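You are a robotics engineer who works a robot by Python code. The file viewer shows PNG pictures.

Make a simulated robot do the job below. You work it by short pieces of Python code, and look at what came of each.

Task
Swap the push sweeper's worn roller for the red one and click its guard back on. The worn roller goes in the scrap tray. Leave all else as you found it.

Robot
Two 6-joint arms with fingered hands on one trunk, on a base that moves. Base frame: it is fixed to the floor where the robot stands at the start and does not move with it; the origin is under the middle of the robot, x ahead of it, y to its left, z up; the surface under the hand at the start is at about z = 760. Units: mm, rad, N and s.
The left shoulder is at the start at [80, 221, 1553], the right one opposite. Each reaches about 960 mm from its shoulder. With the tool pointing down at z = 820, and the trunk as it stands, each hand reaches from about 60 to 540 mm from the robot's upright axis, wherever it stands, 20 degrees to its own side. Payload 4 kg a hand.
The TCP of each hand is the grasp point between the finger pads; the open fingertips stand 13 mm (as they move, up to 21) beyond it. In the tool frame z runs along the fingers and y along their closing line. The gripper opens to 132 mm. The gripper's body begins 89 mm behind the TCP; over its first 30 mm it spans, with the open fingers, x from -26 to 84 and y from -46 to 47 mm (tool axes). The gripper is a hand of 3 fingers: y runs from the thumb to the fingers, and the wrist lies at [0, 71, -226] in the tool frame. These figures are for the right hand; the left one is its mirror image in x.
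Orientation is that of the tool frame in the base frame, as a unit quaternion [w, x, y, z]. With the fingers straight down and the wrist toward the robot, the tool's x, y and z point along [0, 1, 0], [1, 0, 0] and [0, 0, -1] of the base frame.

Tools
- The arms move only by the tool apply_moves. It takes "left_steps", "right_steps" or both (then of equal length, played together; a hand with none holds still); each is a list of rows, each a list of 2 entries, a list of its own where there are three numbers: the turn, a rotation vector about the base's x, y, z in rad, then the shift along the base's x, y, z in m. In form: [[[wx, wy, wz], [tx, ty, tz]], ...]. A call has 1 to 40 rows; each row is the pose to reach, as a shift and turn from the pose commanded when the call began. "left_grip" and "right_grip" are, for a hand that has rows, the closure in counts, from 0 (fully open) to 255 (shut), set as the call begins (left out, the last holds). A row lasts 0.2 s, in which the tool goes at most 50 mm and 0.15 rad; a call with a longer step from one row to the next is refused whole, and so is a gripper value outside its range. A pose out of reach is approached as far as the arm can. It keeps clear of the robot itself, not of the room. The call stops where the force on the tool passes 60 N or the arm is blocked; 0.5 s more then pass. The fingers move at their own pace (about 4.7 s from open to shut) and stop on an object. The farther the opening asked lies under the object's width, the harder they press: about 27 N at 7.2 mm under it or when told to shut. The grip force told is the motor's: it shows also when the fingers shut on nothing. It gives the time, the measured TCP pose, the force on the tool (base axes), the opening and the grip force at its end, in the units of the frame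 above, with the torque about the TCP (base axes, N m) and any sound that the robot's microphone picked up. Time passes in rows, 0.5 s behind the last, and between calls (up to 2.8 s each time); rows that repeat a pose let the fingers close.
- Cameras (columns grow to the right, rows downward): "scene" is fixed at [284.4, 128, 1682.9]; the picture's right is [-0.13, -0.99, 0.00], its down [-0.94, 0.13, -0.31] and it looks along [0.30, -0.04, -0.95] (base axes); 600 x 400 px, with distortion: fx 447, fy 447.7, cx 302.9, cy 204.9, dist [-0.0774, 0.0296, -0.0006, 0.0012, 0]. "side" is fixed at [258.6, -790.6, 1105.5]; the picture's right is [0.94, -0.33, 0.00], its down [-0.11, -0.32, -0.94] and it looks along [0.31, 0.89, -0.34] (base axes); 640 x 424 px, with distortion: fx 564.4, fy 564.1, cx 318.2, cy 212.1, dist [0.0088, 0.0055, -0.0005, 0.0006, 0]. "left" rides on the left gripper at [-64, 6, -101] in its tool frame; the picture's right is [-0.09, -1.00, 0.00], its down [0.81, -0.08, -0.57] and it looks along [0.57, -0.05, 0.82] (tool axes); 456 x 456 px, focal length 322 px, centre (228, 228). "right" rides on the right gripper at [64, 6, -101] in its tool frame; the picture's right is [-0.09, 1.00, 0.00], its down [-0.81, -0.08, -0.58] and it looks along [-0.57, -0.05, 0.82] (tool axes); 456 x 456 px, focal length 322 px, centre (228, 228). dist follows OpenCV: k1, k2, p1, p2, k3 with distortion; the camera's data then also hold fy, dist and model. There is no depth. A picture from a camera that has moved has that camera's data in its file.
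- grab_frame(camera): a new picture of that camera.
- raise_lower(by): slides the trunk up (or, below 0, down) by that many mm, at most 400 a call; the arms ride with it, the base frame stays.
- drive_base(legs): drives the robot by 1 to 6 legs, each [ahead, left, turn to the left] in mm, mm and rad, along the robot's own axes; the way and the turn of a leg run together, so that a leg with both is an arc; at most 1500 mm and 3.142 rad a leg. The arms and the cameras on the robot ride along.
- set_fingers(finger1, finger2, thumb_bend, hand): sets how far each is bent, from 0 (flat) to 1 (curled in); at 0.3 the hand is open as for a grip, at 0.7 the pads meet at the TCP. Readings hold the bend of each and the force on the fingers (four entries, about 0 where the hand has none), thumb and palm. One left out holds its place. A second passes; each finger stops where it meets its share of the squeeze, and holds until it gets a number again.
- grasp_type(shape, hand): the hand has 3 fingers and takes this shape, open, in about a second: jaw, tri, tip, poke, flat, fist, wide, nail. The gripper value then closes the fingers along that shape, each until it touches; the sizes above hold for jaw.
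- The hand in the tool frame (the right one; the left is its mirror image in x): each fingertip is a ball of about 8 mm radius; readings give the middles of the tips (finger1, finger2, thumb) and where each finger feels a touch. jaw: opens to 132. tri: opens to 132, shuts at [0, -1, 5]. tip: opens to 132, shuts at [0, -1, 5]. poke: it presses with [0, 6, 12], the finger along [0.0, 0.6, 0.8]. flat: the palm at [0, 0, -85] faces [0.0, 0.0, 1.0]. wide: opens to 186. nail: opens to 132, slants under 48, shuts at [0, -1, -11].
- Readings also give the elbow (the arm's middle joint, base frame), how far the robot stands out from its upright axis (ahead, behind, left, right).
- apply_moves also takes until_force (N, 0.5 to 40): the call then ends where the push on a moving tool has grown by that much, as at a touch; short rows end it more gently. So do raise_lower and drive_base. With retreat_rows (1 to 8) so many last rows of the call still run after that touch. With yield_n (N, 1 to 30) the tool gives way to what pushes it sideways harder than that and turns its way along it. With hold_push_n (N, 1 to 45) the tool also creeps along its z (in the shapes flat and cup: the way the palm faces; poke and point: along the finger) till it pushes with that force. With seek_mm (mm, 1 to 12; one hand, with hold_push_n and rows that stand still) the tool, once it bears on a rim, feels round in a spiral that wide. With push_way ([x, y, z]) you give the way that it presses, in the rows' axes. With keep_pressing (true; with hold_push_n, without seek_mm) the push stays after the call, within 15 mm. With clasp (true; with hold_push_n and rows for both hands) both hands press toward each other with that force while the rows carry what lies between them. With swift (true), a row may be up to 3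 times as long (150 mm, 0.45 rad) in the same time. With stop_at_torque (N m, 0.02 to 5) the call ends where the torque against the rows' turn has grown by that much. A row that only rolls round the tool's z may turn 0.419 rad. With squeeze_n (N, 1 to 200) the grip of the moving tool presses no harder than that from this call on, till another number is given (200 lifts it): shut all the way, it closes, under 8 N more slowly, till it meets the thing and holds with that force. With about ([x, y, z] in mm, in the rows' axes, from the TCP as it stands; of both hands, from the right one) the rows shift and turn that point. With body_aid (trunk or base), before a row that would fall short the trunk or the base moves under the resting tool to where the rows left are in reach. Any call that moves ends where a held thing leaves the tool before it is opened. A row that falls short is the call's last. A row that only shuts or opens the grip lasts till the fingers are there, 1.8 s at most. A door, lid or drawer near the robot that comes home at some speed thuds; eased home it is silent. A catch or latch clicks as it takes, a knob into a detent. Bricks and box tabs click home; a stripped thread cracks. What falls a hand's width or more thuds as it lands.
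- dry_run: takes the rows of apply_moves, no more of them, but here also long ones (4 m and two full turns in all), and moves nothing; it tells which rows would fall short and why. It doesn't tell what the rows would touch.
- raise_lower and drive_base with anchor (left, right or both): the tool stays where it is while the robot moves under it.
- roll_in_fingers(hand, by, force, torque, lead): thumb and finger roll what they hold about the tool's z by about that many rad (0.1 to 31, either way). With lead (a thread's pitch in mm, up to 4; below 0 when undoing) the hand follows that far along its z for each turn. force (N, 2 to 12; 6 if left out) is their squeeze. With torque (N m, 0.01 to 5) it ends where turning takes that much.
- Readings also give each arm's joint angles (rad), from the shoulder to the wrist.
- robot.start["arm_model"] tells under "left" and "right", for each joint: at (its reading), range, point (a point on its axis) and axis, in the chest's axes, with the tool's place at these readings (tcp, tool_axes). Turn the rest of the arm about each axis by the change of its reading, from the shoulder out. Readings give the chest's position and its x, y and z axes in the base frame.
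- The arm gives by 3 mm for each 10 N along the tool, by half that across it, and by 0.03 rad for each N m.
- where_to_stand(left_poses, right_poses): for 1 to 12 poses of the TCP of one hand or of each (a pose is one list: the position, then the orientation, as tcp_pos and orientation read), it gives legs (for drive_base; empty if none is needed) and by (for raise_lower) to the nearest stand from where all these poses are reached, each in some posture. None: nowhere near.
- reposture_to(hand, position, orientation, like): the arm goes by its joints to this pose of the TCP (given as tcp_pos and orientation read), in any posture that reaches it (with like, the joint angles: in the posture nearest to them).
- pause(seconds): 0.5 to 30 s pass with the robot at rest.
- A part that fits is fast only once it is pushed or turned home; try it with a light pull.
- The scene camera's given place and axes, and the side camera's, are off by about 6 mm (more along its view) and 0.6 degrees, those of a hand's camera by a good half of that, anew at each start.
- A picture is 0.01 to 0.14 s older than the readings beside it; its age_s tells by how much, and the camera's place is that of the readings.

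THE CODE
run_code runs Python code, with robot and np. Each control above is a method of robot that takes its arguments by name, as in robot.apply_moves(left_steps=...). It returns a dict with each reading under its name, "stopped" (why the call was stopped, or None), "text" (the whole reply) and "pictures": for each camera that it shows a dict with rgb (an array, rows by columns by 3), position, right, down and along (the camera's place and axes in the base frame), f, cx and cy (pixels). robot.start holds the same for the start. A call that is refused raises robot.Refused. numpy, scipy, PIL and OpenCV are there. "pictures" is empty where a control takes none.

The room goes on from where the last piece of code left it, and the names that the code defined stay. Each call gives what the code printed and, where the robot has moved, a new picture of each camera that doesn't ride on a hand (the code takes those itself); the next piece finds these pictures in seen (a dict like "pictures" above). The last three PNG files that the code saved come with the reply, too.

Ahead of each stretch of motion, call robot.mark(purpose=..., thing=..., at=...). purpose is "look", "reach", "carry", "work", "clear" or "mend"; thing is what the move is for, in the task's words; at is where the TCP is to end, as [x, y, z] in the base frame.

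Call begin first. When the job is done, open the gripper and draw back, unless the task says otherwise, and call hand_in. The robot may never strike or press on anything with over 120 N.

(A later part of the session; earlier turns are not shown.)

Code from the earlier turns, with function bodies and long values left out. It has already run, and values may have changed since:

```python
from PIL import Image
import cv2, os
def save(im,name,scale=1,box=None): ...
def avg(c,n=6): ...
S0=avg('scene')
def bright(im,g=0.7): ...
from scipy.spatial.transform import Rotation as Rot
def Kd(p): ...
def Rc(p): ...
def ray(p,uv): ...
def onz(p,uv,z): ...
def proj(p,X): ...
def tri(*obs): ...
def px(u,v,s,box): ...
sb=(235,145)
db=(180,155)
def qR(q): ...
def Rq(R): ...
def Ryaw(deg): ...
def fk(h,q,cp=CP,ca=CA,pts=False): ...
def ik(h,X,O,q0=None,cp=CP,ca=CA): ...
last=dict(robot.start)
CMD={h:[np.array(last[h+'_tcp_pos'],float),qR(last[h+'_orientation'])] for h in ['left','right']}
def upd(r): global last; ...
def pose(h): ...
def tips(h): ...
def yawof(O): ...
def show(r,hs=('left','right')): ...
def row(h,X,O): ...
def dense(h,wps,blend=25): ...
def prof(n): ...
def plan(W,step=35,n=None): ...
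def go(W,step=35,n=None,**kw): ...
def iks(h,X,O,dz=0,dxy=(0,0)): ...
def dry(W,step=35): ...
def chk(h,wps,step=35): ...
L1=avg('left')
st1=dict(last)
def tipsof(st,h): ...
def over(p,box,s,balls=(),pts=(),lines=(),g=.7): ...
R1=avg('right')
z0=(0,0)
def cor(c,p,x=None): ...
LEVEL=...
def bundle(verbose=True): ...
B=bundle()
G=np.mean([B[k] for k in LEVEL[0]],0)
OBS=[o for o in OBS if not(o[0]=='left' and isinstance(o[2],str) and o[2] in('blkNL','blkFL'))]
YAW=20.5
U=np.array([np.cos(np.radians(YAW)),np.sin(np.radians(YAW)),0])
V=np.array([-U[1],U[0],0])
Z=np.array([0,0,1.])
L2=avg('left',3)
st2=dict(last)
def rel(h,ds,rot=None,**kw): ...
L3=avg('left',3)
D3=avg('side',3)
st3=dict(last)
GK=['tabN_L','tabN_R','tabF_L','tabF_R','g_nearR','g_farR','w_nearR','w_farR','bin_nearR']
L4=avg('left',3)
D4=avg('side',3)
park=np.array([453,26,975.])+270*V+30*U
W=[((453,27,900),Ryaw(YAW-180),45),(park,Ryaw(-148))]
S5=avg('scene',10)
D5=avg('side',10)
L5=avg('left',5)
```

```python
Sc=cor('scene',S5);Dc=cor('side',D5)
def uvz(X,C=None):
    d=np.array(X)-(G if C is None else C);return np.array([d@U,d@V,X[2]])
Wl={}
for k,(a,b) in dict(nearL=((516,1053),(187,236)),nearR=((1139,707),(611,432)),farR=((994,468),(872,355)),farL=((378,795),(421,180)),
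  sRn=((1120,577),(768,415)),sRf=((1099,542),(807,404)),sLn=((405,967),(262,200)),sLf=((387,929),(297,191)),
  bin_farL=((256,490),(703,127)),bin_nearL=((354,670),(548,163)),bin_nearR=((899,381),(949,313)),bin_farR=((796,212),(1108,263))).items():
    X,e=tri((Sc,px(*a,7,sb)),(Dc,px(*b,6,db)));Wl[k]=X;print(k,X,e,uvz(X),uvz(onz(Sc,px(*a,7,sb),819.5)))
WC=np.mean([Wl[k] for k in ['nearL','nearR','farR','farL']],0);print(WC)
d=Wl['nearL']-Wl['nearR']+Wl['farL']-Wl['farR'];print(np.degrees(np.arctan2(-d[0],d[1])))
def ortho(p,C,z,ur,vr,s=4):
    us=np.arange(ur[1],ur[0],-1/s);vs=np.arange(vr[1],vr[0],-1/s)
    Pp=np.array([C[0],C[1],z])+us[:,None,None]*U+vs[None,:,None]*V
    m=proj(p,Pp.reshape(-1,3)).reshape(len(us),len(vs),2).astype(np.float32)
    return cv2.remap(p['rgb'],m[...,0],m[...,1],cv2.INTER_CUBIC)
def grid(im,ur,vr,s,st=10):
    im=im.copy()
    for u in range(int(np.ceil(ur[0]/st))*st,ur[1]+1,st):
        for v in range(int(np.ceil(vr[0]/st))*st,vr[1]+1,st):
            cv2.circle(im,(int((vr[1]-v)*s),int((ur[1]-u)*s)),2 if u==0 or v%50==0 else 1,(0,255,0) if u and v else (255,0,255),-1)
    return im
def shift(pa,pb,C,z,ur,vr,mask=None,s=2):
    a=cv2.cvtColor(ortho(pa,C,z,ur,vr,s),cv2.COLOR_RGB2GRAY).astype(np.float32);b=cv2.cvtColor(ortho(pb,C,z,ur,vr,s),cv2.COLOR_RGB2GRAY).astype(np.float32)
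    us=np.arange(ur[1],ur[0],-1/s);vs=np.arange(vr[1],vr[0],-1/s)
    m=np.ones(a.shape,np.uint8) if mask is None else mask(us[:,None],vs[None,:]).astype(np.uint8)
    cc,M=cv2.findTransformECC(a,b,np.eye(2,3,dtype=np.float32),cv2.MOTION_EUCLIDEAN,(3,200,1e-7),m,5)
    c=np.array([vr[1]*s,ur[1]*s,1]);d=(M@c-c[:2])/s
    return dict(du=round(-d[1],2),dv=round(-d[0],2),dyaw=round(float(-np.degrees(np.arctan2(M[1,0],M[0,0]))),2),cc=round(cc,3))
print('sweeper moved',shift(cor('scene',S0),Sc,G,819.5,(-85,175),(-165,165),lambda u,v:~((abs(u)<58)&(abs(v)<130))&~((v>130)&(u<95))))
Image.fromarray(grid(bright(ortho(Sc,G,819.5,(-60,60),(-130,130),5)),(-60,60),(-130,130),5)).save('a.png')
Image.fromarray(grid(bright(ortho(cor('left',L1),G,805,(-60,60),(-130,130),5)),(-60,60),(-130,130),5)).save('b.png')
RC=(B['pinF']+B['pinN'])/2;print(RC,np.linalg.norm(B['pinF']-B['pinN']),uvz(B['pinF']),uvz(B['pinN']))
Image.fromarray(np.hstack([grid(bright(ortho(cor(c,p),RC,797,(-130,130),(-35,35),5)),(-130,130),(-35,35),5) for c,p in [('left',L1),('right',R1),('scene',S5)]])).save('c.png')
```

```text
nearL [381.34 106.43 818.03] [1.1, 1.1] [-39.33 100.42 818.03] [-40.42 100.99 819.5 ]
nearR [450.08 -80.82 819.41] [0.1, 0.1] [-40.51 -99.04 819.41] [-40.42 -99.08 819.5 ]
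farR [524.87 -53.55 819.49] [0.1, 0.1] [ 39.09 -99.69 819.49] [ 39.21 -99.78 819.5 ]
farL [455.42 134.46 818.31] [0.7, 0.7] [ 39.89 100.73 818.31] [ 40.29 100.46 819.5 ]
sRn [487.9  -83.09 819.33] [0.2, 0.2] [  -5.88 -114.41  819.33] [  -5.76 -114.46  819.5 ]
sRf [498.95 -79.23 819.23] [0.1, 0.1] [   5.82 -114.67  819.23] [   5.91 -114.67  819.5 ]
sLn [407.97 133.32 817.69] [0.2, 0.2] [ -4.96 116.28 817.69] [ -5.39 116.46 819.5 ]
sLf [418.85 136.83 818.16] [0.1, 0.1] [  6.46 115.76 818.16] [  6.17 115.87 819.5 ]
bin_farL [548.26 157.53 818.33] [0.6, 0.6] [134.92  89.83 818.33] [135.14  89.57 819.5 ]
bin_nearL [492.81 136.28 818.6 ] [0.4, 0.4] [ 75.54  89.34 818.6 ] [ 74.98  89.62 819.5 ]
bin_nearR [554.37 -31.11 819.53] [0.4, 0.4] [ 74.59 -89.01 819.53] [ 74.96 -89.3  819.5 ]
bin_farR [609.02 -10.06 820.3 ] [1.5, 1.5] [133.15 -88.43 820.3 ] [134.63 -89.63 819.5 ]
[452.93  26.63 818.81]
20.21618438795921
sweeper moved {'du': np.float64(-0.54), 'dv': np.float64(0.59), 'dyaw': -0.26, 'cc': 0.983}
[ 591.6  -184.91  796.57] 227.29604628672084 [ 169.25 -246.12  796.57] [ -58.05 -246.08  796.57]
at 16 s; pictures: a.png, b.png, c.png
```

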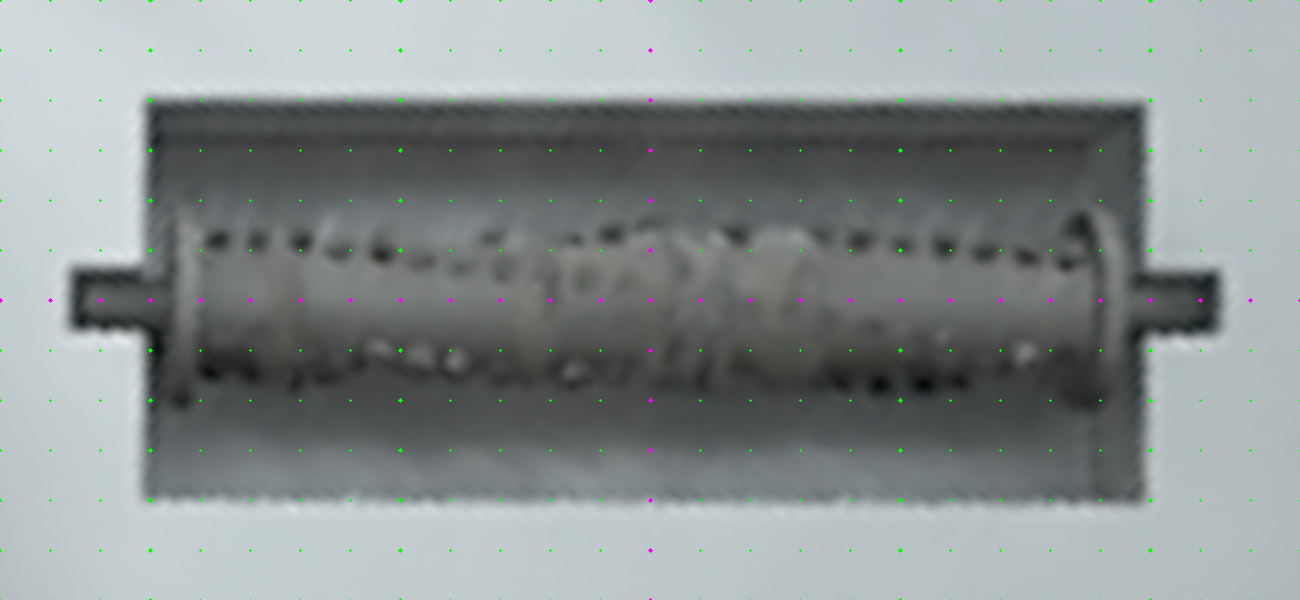

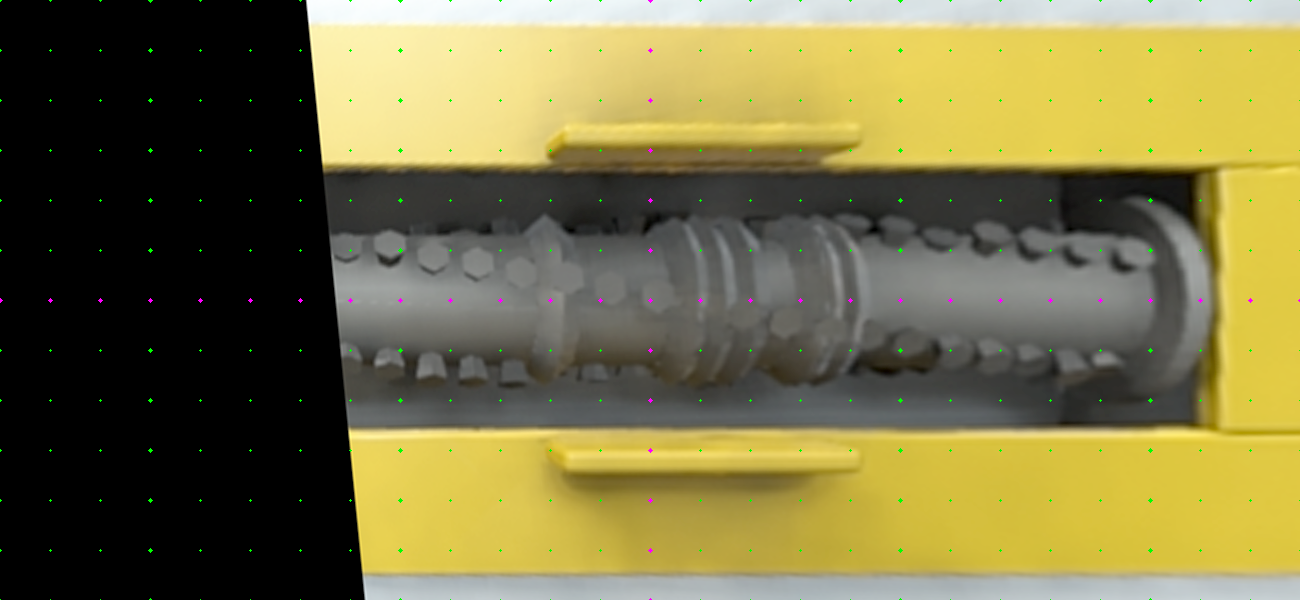

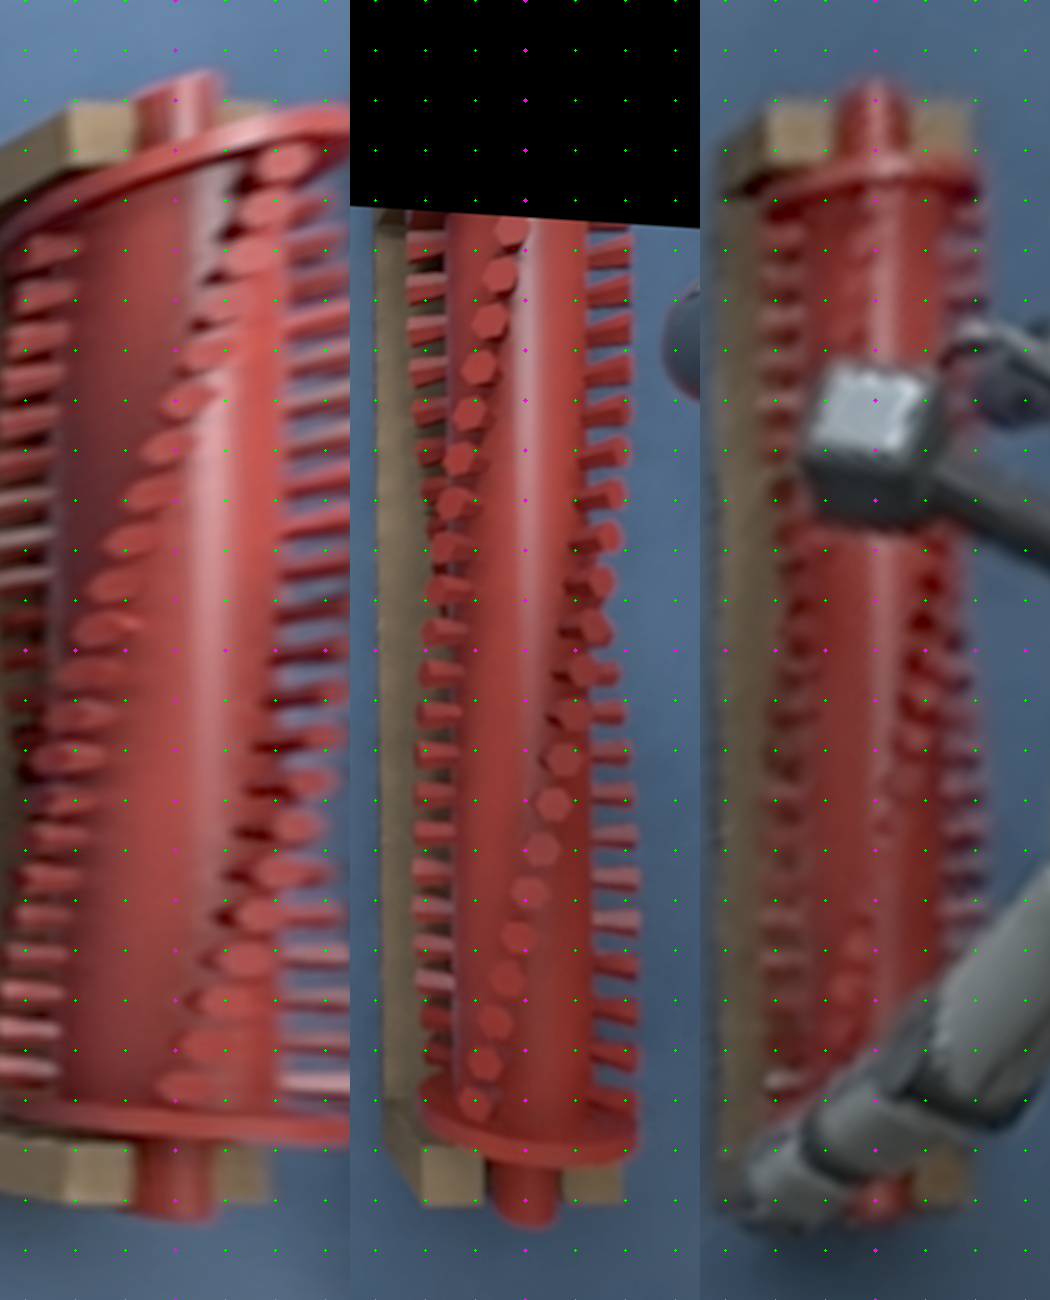

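```python
def toolray(st,h,p,uv,xp):
    o,v=ray(p,uv);X=np.array(st[h+'_tcp_pos']);O=qR(st[h+'_orientation']);o=O.T@(o-X);v=O.T@v
    return o+v*(xp-o[0])/v[0]
for st,p,uv,e1,e2 in [(st1,L1,(128,505),(41,520),(215,500)),(st2,L2,(180,503),(88,515),(257,505)),(st3,L3,(242,505),(161,512),(326,508))]:
    print(st['left_grip_width'],[toolray(st,'left',cor('left',p),px(*a,3,z0),-21) for a in (uv,e1,e2)])
def toolortho(p,st,h,xp,yr=(-90,90),zr=(-110,30),s=5):
    X=np.array(st[h+'_tcp_pos']);O=qR(st[h+'_orientation'])
    ys=np.arange(yr[1],yr[0],-1/s);zs=np.arange(zr[0],zr[1],1/s)
    Pp=X+xp*O[:,0]+zs[:,None,None]*O[:,2]+ys[None,:,None]*O[:,1]
    m=proj(p,Pp.reshape(-1,3)).reshape(len(zs),len(ys),2).astype(np.float32)
    im=bright(cv2.remap(p['rgb'],m[...,0],m[...,1],cv2.INTER_CUBIC),.5)
    for y in range(yr[0],yr[1],10):
        for z in range(zr[0],zr[1],10): cv2.circle(im,(int((yr[1]-y)*s),int((z-zr[0])*s)),1 if y and z else 2,(0,255,0) if y and z else (255,0,255),-1)
    for t in st[h+'_fingertips']: cv2.circle(im,(int((yr[1]-t[1])*s),int((t[2]-zr[0])*s)),8*s,(0,255,255),1)
    return im
st5=dict(last)
Image.fromarray(np.hstack([toolortho(Dc,st5,'left',12,(-70,70)),toolortho(Dc,st5,'left',0,(-70,70))])).save('a.png')
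Image.fromarray(np.hstack([toolortho(Dc,st5,'right',-12,(0,100)),toolortho(Dc,st5,'right',0,(-100,0))])).save('b.png')
# flange tops of the worn roller
for v,uv in [(-95,(735,355)),(96,(325,187))]:
    o,d=ray(Dc,px(*uv,6,db));t=(v-(o-G)@V)/(d@V);print('flange top',uvz(o+t*d))
for uv in [(553,920),(745,935),(650,1001)]:
    o,d=ray(cor('left',L3),px(*uv,3,z0));t=(-96-(o-G)@V)/(d@V);print('flange',uvz(o+t*d))
o,d=ray(cor('left',L3),px(550,853,3,z0));t=(-100-(o-G)@V)/(d@V);print('floor',uvz(o+t*d))
```

```text
86.6 [array([-21.  ,  56.59, -18.02]), array([-21.  ,  62.43, -22.48]), array([-21.  ,  49.34, -15.38])]
72.1 [array([-21.  ,  53.55, -14.55]), array([-21.  ,  60.5 , -18.68]), array([-21.  ,  46.32, -13.56])]
52.8 [array([-21.  ,  48.23, -15.32]), array([-21.  ,  54.95, -18.31]), array([-21.  ,  40.13, -14.39])]
flange top [ -0.37 -95.   827.67]
flange top [  4.03  96.   824.48]
flange [-19.65 -96.   805.62]
flange [ 21.59 -96.   806.12]
flange [  1.8  -96.   824.46]
floor [ -23.11 -100.    782.09]
at 16 s; pictures: a.png, b.png
```

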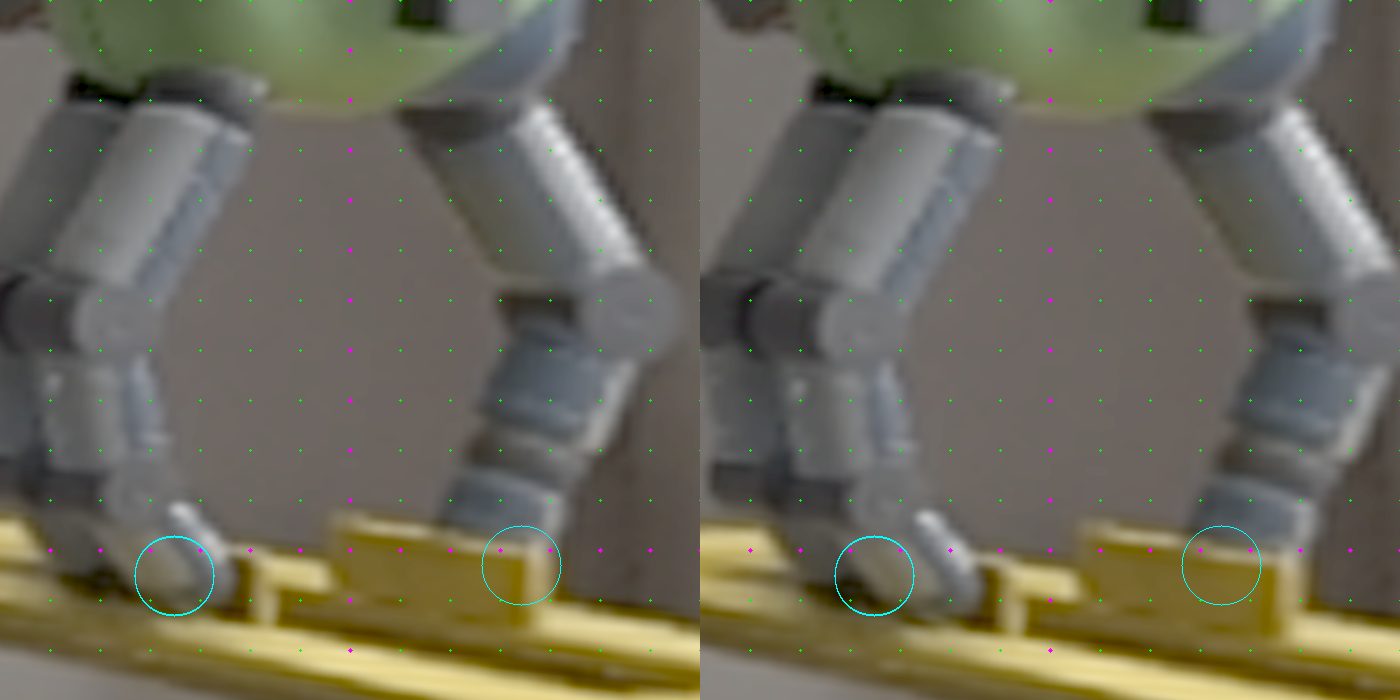

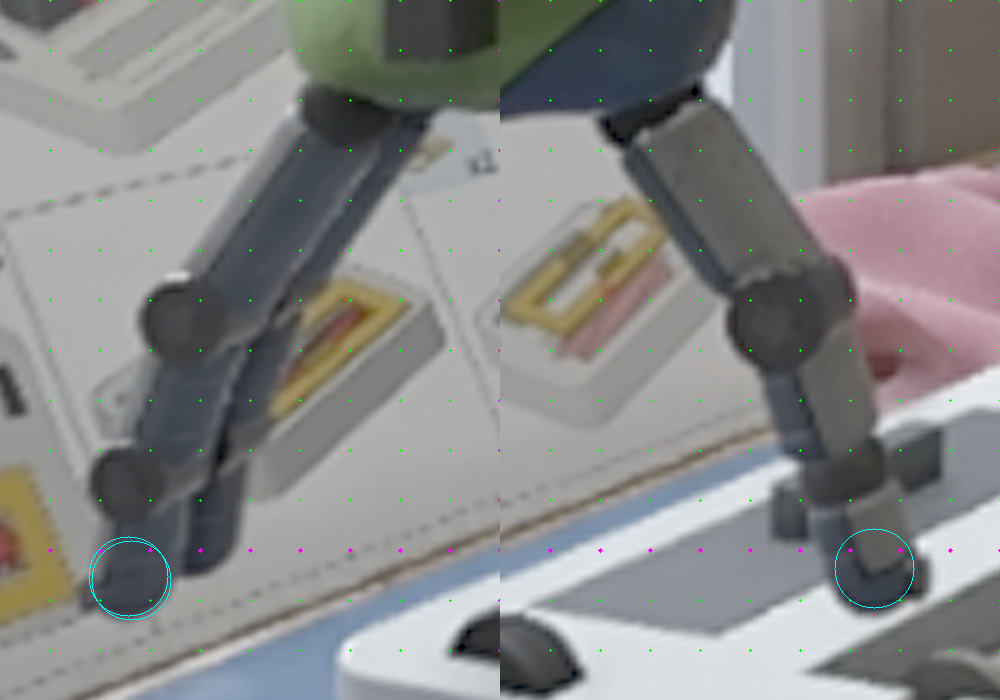

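```python
def dense(h,wps,blend=25):
    X0,O0=CMD[h]; Vv=[np.zeros(6)]
    for w in wps:
        rv=Rot.from_matrix(w[1]@O0.T).as_rotvec();n=np.linalg.norm(rv)
        if n>1e-6:
            alt=rv*(n-2*np.pi)/n
            if np.linalg.norm(300*alt-Vv[-1][3:])<np.linalg.norm(300*rv-Vv[-1][3:]): rv=alt
        Vv.append(np.r_[np.array(w[0],float)-X0,300*rv])
    pts=[Vv[0]]
    for i in range(1,len(Vv)-1):
        a,b,c=Vv[i-1],Vv[i],Vv[i+1]; bl=wps[i-1][2] if len(wps[i-1])>2 else blend
        la,lc=np.linalg.norm(b-a),np.linalg.norm(c-b)
        p=b+(a-b)*min(bl/la,.5); q=b+(c-b)*min(bl/lc,.5)
        for t in np.linspace(0,1,20): pts.append((1-t)**2*p+2*t*(1-t)*b+t*t*q)
    pts.append(Vv[-1]); pts=np.array(pts); d=np.diff(pts,axis=0)
    s=np.r_[0,np.cumsum(np.maximum(np.linalg.norm(d[:,:3],axis=1),np.linalg.norm(d[:,3:],axis=1))+1e-9)]
    return s,pts
SY=20.25
W=[((525,-130,900),Ryaw(75),150),((453,26.6,950),Ryaw(180+SY))]
t=robot.dry_run(**plan({'right':W},42))['text'];print(t,len(plan({'right':W},42)['right_steps']))
if 'every row' in t:
    robot.mark(purpose='reach',thing='worn roller',at=[453,26.6,870])
    r=go({'right':W},step=42,right_grip=185)
    if not r['stopped']:
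        r=upd(robot.raise_lower(by=-80));show(r)
        for h in CMD: CMD[h][0]=CMD[h][0]-80*Z
    R6=avg('right',5);D6=avg('side',5);st6=dict(last)
    Image.fromarray(over(cor('right',R6),(0,0,456,456),3,tips('right'),Wl.values())).save('a.png')
    Image.fromarray(over(cor('side',D6),(180,115,410,265),6,tips('right'))).save('b.png')
```

```text
every row is in reach
right fingertips at the last pose, as now bent (base frame): [[386.0, -10.0, 946.0], [378.0, 12.0, 946.0], [522.0, 52.0, 947.0]] 28
t 22.8 stopped None trunk [-806.0, 34.0] base [-1.4, 4.3, 0.002]
right [450.5  25.6 949.3] yaw -159.8 z-axis [0.001, -0.006, -1.0] F [-0.5, 0.9, 0.2] T [0.01, -0.02, 0.03] w 36.5 gf 0.1 ff [0.0, 0.0, 0.0, 0.0, 0.0, 0.0] 
   tips [[11.8, 26.2, 4.6], [-11.4, 26.1, 5.7], [0.6, -26.9, 4.1]] q [-0.637, -0.016, 0.0, 1.693, -0.22, -1.011, -2.806]
   left_touch : [[-11.6, 30.2, 5.5], [11.7, 29.7, 5.5], [-0.9, -29.2, 3.5]]
   right joints allow a turn about the tool's z of : [1.745, 0.0]
t 24.4 stopped None trunk [-726.0, 114.0] base [-1.4, 4.3, 0.002]
left [383.6 288.  898.3] yaw -148.1 z-axis [-0.005, -0.004, -1.0] F [0.3, 0.0, -0.1] T [0.0, 0.02, -0.02] w 52.7 gf 27.0 ff [14.0, 13.7, 0.1, 0.0, 28.7, 0.0] 
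   tips [[-13.0, 33.8, 4.9], [12.0, 33.7, 4.8], [-0.2, -34.3, 4.6]] q [0.122, -0.365, 0.0, 2.087, -0.307, -1.094, -2.653]
right [450.3  26.8 870.2] yaw -159.8 z-axis [0.004, -0.005, -1.0] F [-0.8, 0.0, -0.3] T [0.0, -0.01, -0.02] w 36.5 gf 0.0 ff [0.0, 0.1, 0.1, 0.0, 0.0, 0.0] 
   tips [[11.8, 26.2, 4.6], [-11.4, 26.1, 5.7], [0.6, -26.9, 4.1]] q [-0.637, -0.016, 0.0, 1.695, -0.22, -1.012, -2.806]
   left_touch : [[-11.9, 29.7, 5.1], [12.0, 29.6, 4.6], [0.0, -28.8, 3.9]]
at 24 s; pictures: scene, side, a.png, b.png
```

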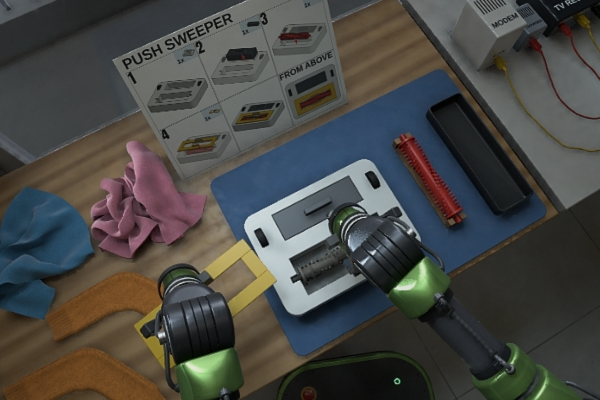

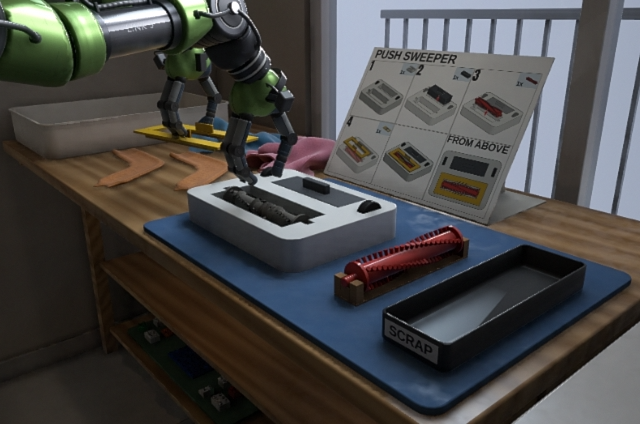

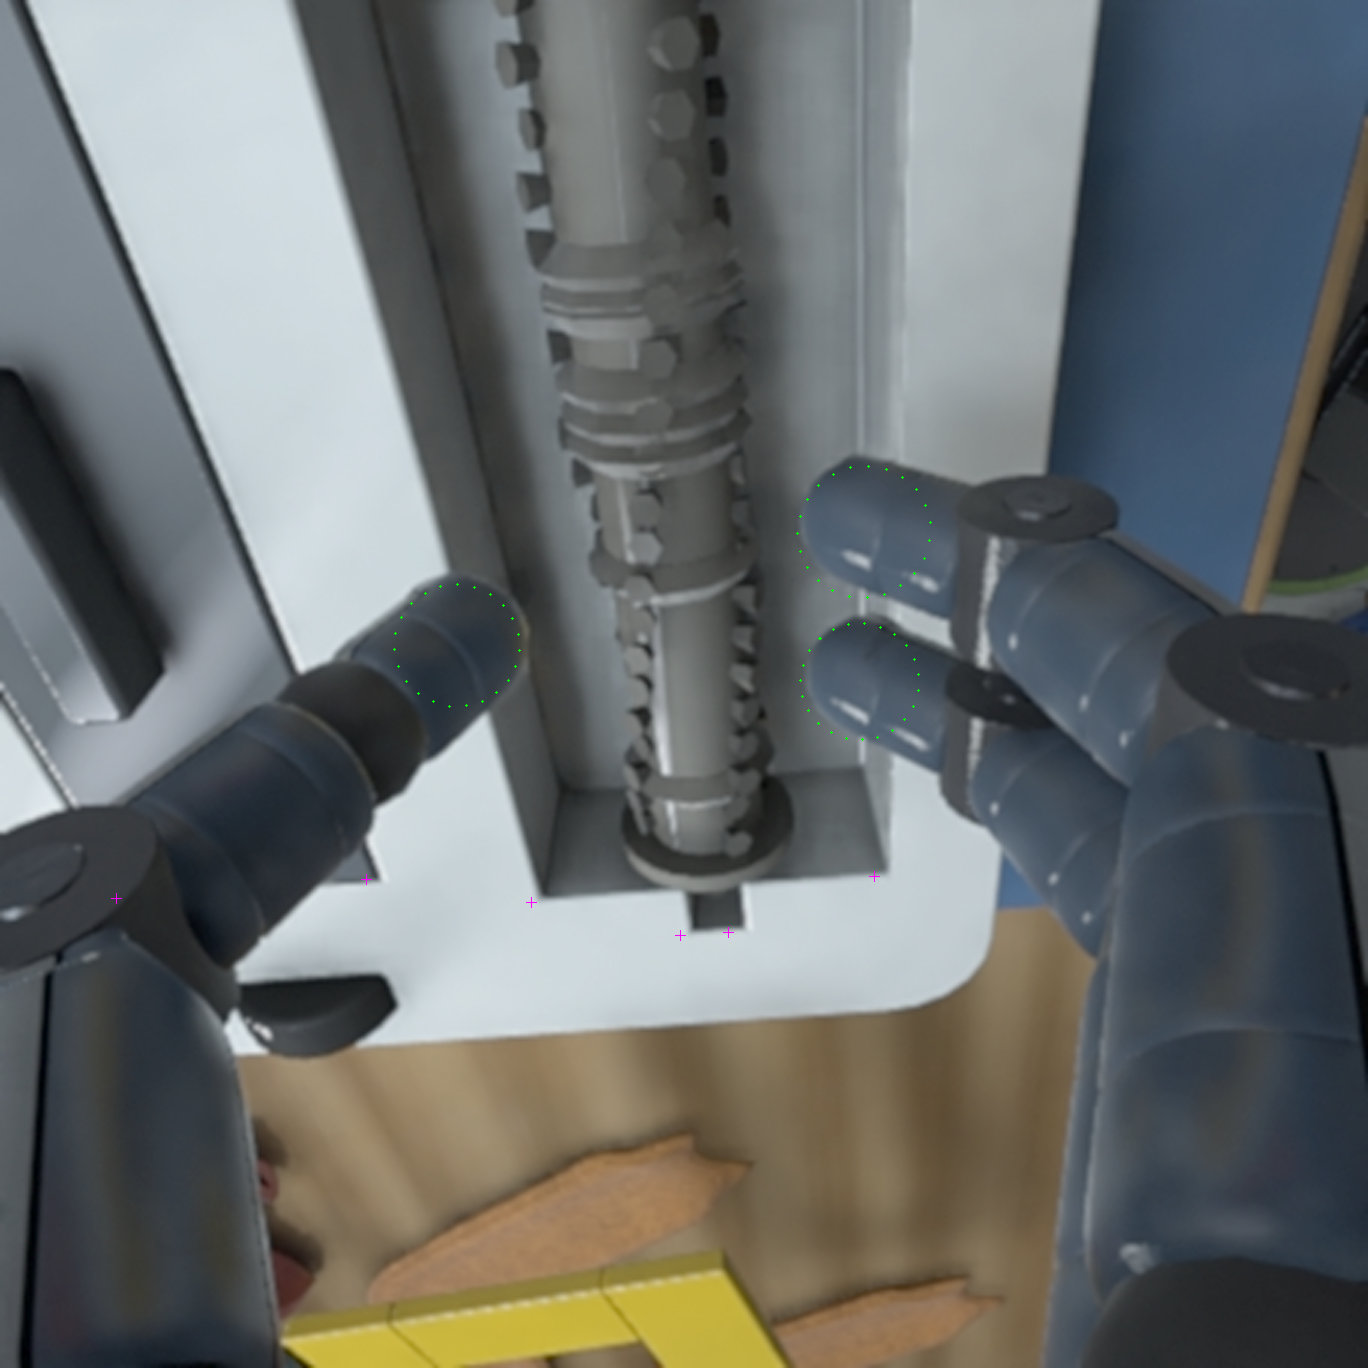

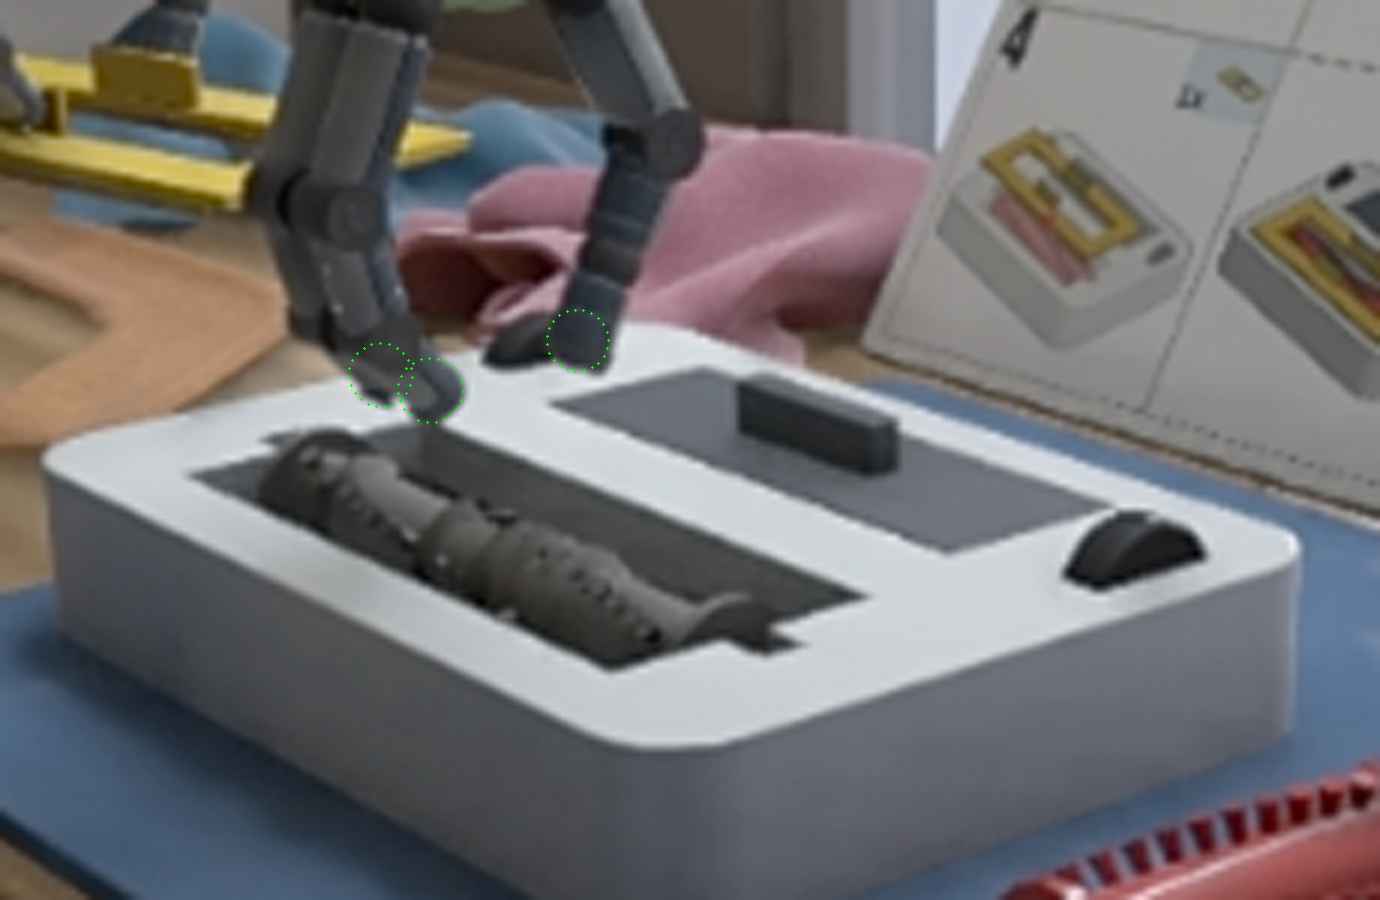

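```python
S6=avg('scene',8)
for k,(a,b) in dict(nearL=((516,1053),(187,236)),nearR=((1139,707),(611,432)),farR=((994,468),(872,355)),farL=((378,795),(421,180)),
  sRn=((1120,577),(768,415)),sRf=((1099,542),(807,404)),sLn=((405,967),(262,200)),sLf=((387,929),(297,191)),
  b2_farL=((256,490),(703,127)),b2_nearL=((354,670),(548,163)),b2_nearR=((899,381),(949,313)),b2_farR=((796,212),(1108,263))).items():
    OBS+=[('scene',S5,k,px(*a,7,sb),.4),('side',D5,k,px(*b,6,db),.6)]
for k,uv in dict(nearL=(889,872),farL=(543,897),sLn=(745,928),sLf=(692,932),b2_nearL=(381,881)).items(): OBS.append(('right',R6,k,px(*uv,3,z0),.6))
for k,uv in dict(farL=(585,785),nearR=(316,1056),sRn=(385,1087),sRf=(412,1090),farR=(488,1084),b2_nearL=(671,826),b2_nearR=(565,1088),b2_farR=(683,1108)).items(): OBS.append(('left',L5,k,px(*uv,3,z0),.6))
for k,uv in dict(tabN_L=(497,438),tabN_R=(506,764),tabF_L=(958,479),tabF_R=(876,792),g_nearR=(414,1062),g_farR=(878,1088),w_nearR=(540,995),w_farR=(773,1011),bin_nearR=(1030,987)).items(): OBS.append(('left',L2,k,px(*uv,3,z0),.8))
t6=tipsof(st6,'right')
for i,uv in enumerate([(866,524),(866,675),(463,637)]): OBS.append(('right',R6,t6[i],px(*uv,3,z0),2))
for i,uv in [(0,(433,389)),(2,(584,341))]: OBS.append(('side',D6,t6[i],px(*uv,6,(180,115)),.8))
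LEVEL.append(['nearL','nearR','farR','farL','sRn','sRf','sLn','sLf','b2_farL','b2_nearL','b2_nearR','b2_farR'])
B=bundle()
G=np.mean([B[k] for k in LEVEL[0]],0)
WC=np.mean([B[k] for k in LEVEL[-1][:8]],0);print('G',G,'WC',WC)
for k in LEVEL[-1]+['pinN','pinF']: print(k,B[k],uvz(B[k],WC))
d=B['nearL']-B['nearR']+B['farL']-B['farR']+B['sLn']-B['sRn']+B['sLf']-B['sRf'];print(np.degrees(np.arctan2(-d[0],d[1])))
Rr=cor('right',R6)
print('finger joint',[toolray(st6,'right',Rr,px(*a,3,z0),20) for a in [(1037,508),(958,510),(1118,510)]])
print('thumb joint',[toolray(st6,'right',Rr,px(*a,3,z0),0) for a in [(463,637),(345,735),(240,815)]])
Image.fromarray(over(Rr,(0,0,456,456),3,tips('right'),[B[k] for k in LEVEL[-1]])).save('a.png')
RC=(B['pinF']+B['pinN'])/2
Image.fromarray(grid(bright(ortho(cor('scene',S6),RC,797,(-160,160),(-200,40),4)),(-160,160),(-200,40),4)).save('b.png')
```

```text
scene [-6.19  3.93  9.15] [-0.02 -0.46 -0.05]
side [ 0.59 -0.56  0.57] [ 0.02  0.51 -0.36]
left [-2.29 -0.05 -4.42] [0.53 0.04 0.47]
right [ 1.72  0.58 -3.48] [ 0.1  -0.04  0.01]
rms 2.0912537127692907
  res scene tabN_R [-0.05 -2.08]
  res left blkNR [0.38 2.68]
  res side blkNL [  0.41 -10.78]
  res side blkNR [ 0.04 -6.92]
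  res side blkFR [ -0.66 -11.5 ]
  res scene blkFR [ 2.87 -2.16]
  res scene blkFL [-7.98 25.06]
  res left [415.74  -4.6  890.67] [ 2.66 -1.1 ]
  res side b2_farR [2.13 0.61]
G [451.8   25.11 825.11] WC [451.61  25.84 820.03]
nearL [379.31 104.53 820.02] [-40.16  99.02 820.02]
nearR [449.29 -81.2  820.08] [-39.66 -99.45 820.08]
farR [523.81 -53.04 820.03] [ 40.01 -99.17 820.03]
farL [453.4  132.96 819.98] [ 39.19  99.71 819.98]
sRn [486.76 -83.47 820.08] [  -5.35 -114.7   820.08]
sRf [497.9  -79.18 820.04] [   6.58 -114.58  820.04]
sLn [405.44 130.91 820.02] [ -6.45 114.59 820.02]
sLf [416.95 135.21 820.04] [  5.84 114.58 820.04]
b2_farL [545.08 156.08 820.04] [133.16  89.25 820.04]
b2_nearL [490.01 136.48 820.06] [ 74.72  90.19 820.06]
b2_nearR [553.19 -30.98 820.08] [ 75.25 -88.8  820.08]
b2_farR [608.03  -9.85 820.08] [134.02 -88.21 820.08]
pinN [ 484.81 -225.11  798.57] [ -56.78 -246.68  798.57]
pinF [ 696.43 -143.99  798.59] [ 169.84 -244.81  798.59]
20.71039243020209
finger joint [array([ 20.  ,  41.15, -11.16]), array([ 20.  ,  33.23, -10.07]), array([ 20.  ,  48.74, -13.15])]
thumb joint [array([  0.  , -27.42,   5.13]), array([  0.  , -37.76, -14.81]), array([  0.  , -45.49, -27.71])]
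at 24 s; pictures: a.png, b.png
```

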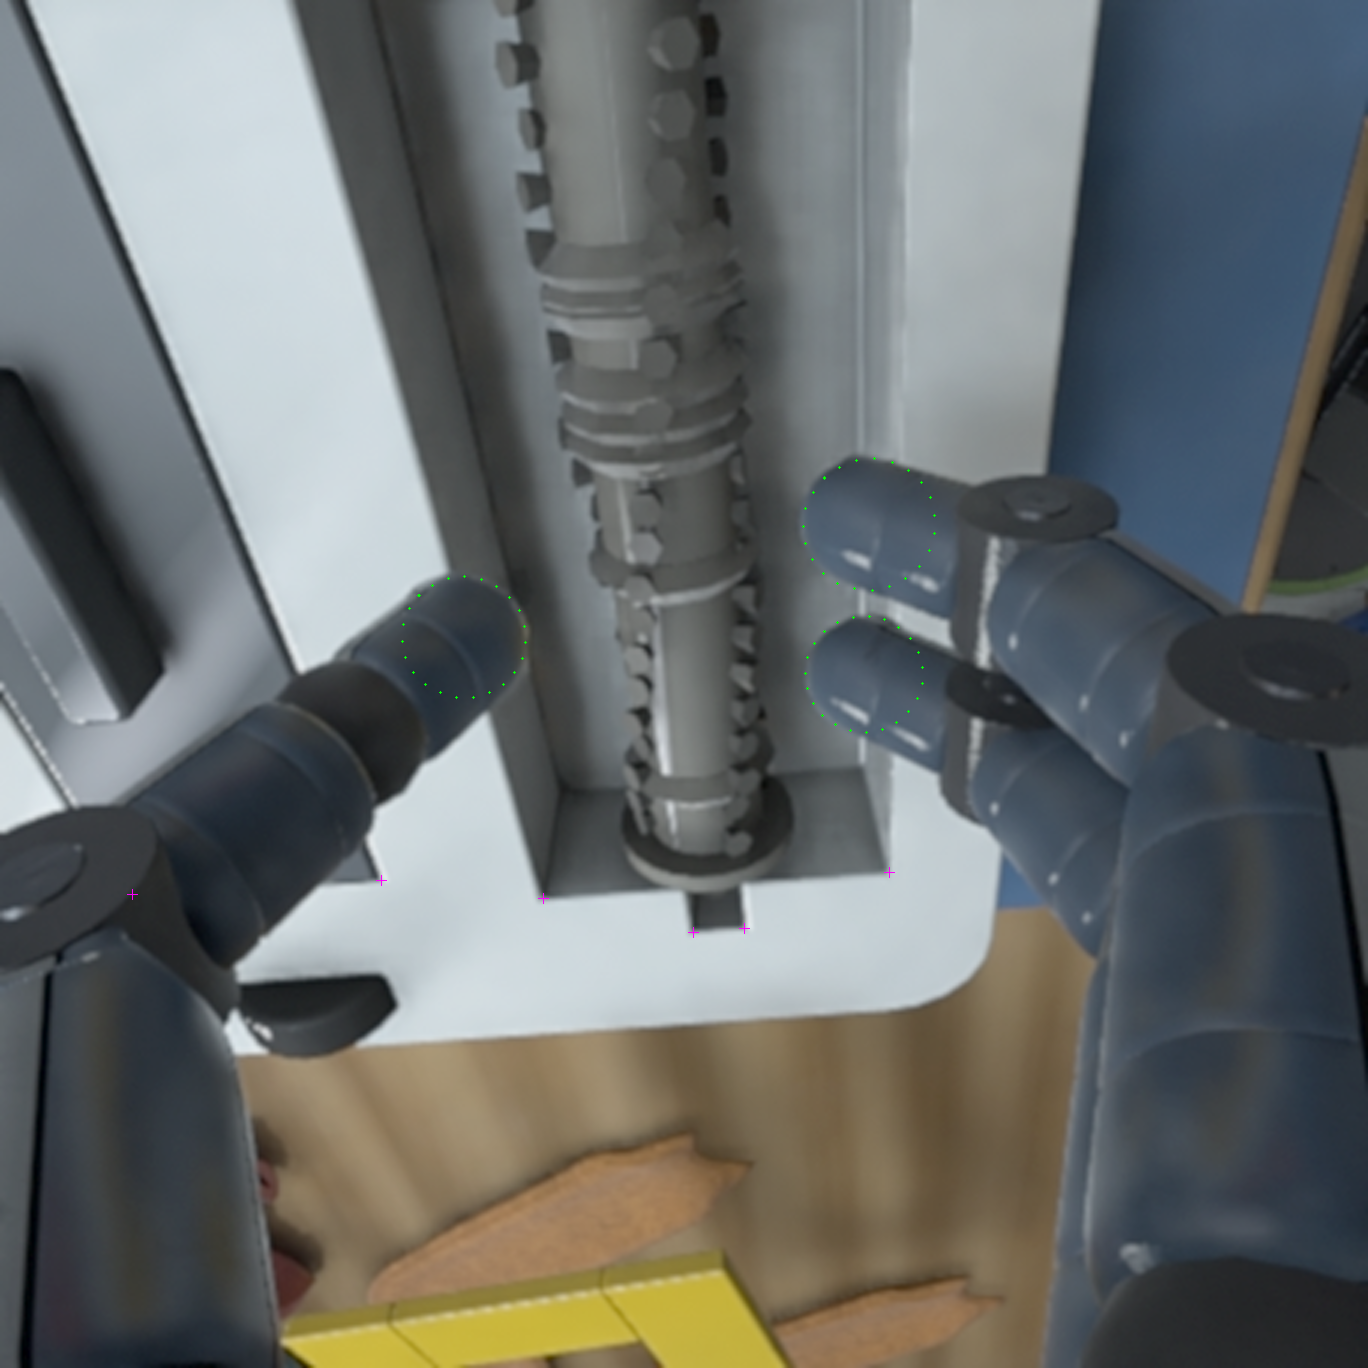

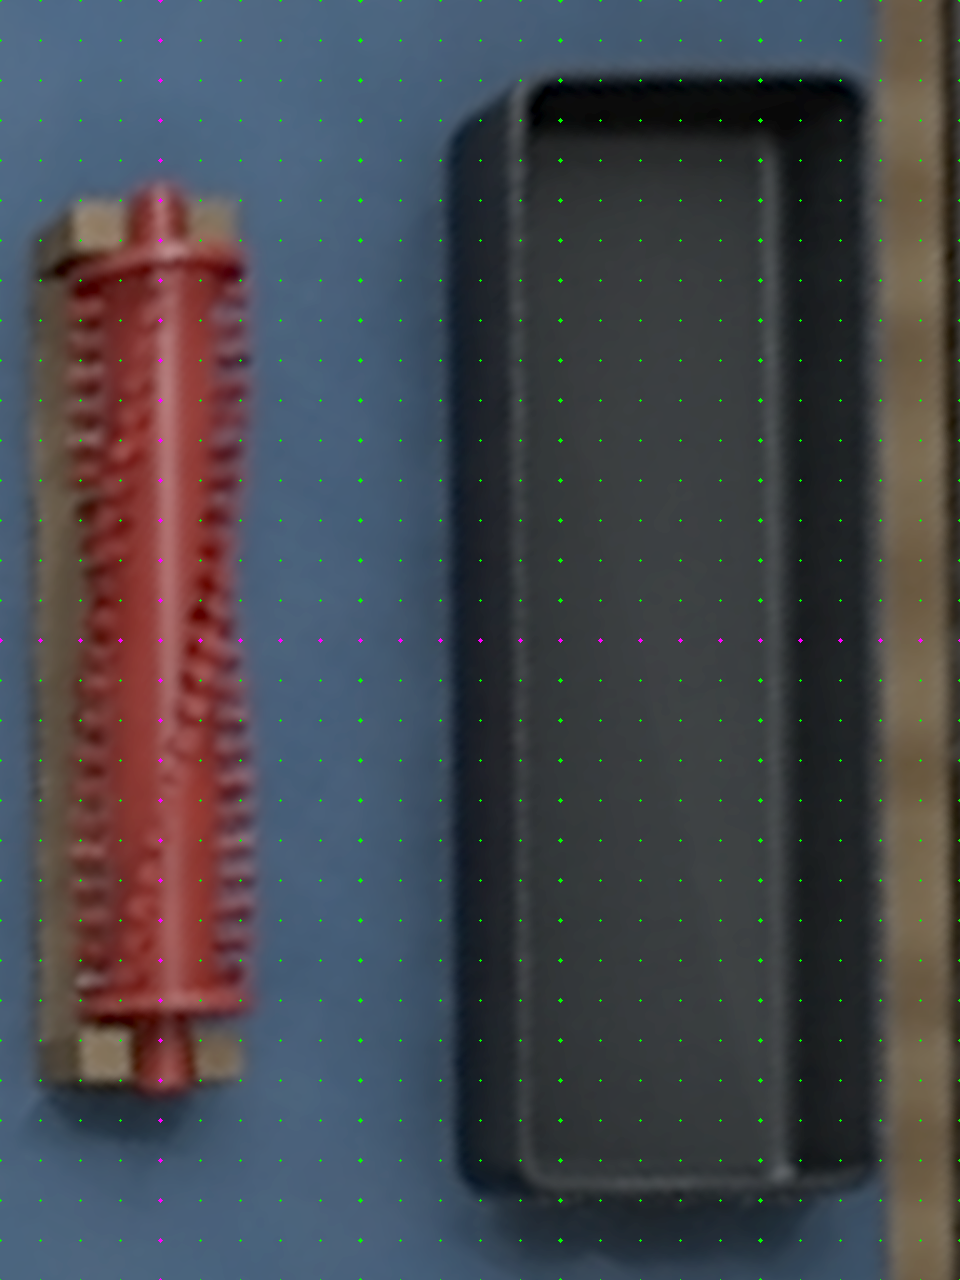

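```python
OBS=[o for o in OBS if not(isinstance(o[2],str) and o[2]=='blkFL')];LEVEL[3]=['blkNL','blkNR','blkFR']
B=bundle()
G=np.mean([B[k] for k in LEVEL[0]],0)
WC=np.mean([B[k] for k in LEVEL[-1][:8]],0);print('G',G,'WC',WC)
d=B['nearL']-B['nearR']+B['farL']-B['farR']+B['sLn']-B['sRn']+B['sLf']-B['sRf'];SY=np.degrees(np.arctan2(-d[0],d[1]));print(SY)
def err(h): return pose(h)[0]-CMD[h][0]
def atz(X,z): return np.array([X[0],X[1],z],float)
tgt=atz(WC+1.2*U,817)
assert np.linalg.norm(tgt[:2]-[453,26.3])<2.5 and abs(SY-20.5)<.6
robot.mark(purpose='reach',thing='worn roller',at=tgt.tolist())
r=go({'right':[(atz(tgt,838)-err('right'),Ryaw(180+SY))]},step=14)
r=go({'right':[(atz(tgt,830)-.8*err('right'),Ryaw(180+SY)),(tgt-.8*err('right'),Ryaw(180+SY))]},step=3,until_force=4)
print(r['text'][:400])
R7=avg('right',3);D7=avg('side',3);st7=dict(last)
Image.fromarray(over(cor('right',R7),(0,0,456,456),3,tips('right'),[B[k] for k in LEVEL[-1]])).save('a.png')
Image.fromarray(over(cor('side',D7),(180,115,410,265),6,tips('right'))).save('b.png')
```

```text
scene [-1.32 -1.07  4.38] [ 0.27 -0.1  -0.2 ]
side [-1.55 -0.24 -4.68] [ 0.08  0.34 -0.42]
left [-2.12 -0.66 -3.79] [0.51 0.02 0.4 ]
right [ 1.67  0.48 -2.96] [ 0.05 -0.09 -0.23]
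rms 0.5442680693760961
  res scene tabN_R [-0.14 -2.06]
  res left [415.74  -4.6  890.67] [ 2.29 -0.53]
G [451.96  25.57 823.93] WC [451.59  26.14 818.82]
20.65815453387779
t 25.6 stopped None trunk [-726.0, 114.0] base [-1.4, 4.3, 0.002]
right [454.5  24.7 837.9] yaw -159.5 z-axis [-0.002, -0.006, -1.0] F [-0.3, -0.1, -0.6] T [0.02, 0.02, 0.01] w 36.5 gf 0.1 ff [0.1, 0.0, 0.1, 0.0, 0.1, 0.0] 
   tips [[11.8, 26.2, 4.6], [-11.4, 26.1, 5.7], [0.6, -26.9, 4.1]] q [-0.628, -0.003, 0.0, 1.587, -0.222, -0.918, -2.801]
   left_touch : [[-11.3, 30.2, 4.8], [11.5, 29.2, 4.7], [0.1, -28.8, 4.5]]
   right joints allow a turn about the tool's z of : [2.094, 0.0]
t 28.5 stopped stopped in row 11 (right hand): the force on the tool changed by as much as was asked; the commanded pose now lies on the row's line, as far along as the tool got trunk [-726.0, 114.0] base [-1.4, 4.3, 0.002]
right [451.5  28.4 819.5] yaw -159.5 z-axis [-0.005, -0.007, -1.0] F [-0.3, 0.4, -0.1] T [0.02, 0.02, 0.02] w 36.5 gf 0.0 ff [0.5, 0.7, 0.1, 0.0, 0.1, 0.0] 
   tips [[11.8, 26.2, 4.6], [-11.4, 26.1, 5.7], [-0.7, -28.3, 4.0]] q [-0.635, 0.002, 0.0, 1.529, -0.236, -0.869, -2.777]
   left_touch : [[-12.7, 29.5, 4.8], [12.8, 30.1, 5.4], [-0.1, -29.1, 3.9]]
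   right_touch : [[11.4, 33.7, 2.4], [-12.0, 34.3, 2.9], None]
   right joints allow a turn about the tool's z of : [2.269, 0.0]
   stopped in row 11 (right hand) : the force on the tool changed by as much as was asked; the commanded pose now lies on the row's line, as far along as the tool got
t: 28.5
left_tcp_pos: [383.9, 288.1, 898.0]
left_orientation: [0.003, 0.874, -0.485, -0.001]
left_force: [0.4, 0.1, 0.1]
left_torque: [-0.01, 0.02, 0.0]
left_grip_width: 52.7
left_gripper_force: 27.1
left_shape: jaw
left_bend: [0.54, 0.54, 0.54]
left_finger forces: [14.0, 13.8, 0.0, 0.0, 28.6, 0.0]
left_fingertips: [[-13.0, 33.8, 4.9], [12.0, 33.7, 4.8], [-0.2, -34.3, 4.6]]
left_touch: [[-12.7, 29
at 28 s; pictures: scene, side, a.png, b.png
```

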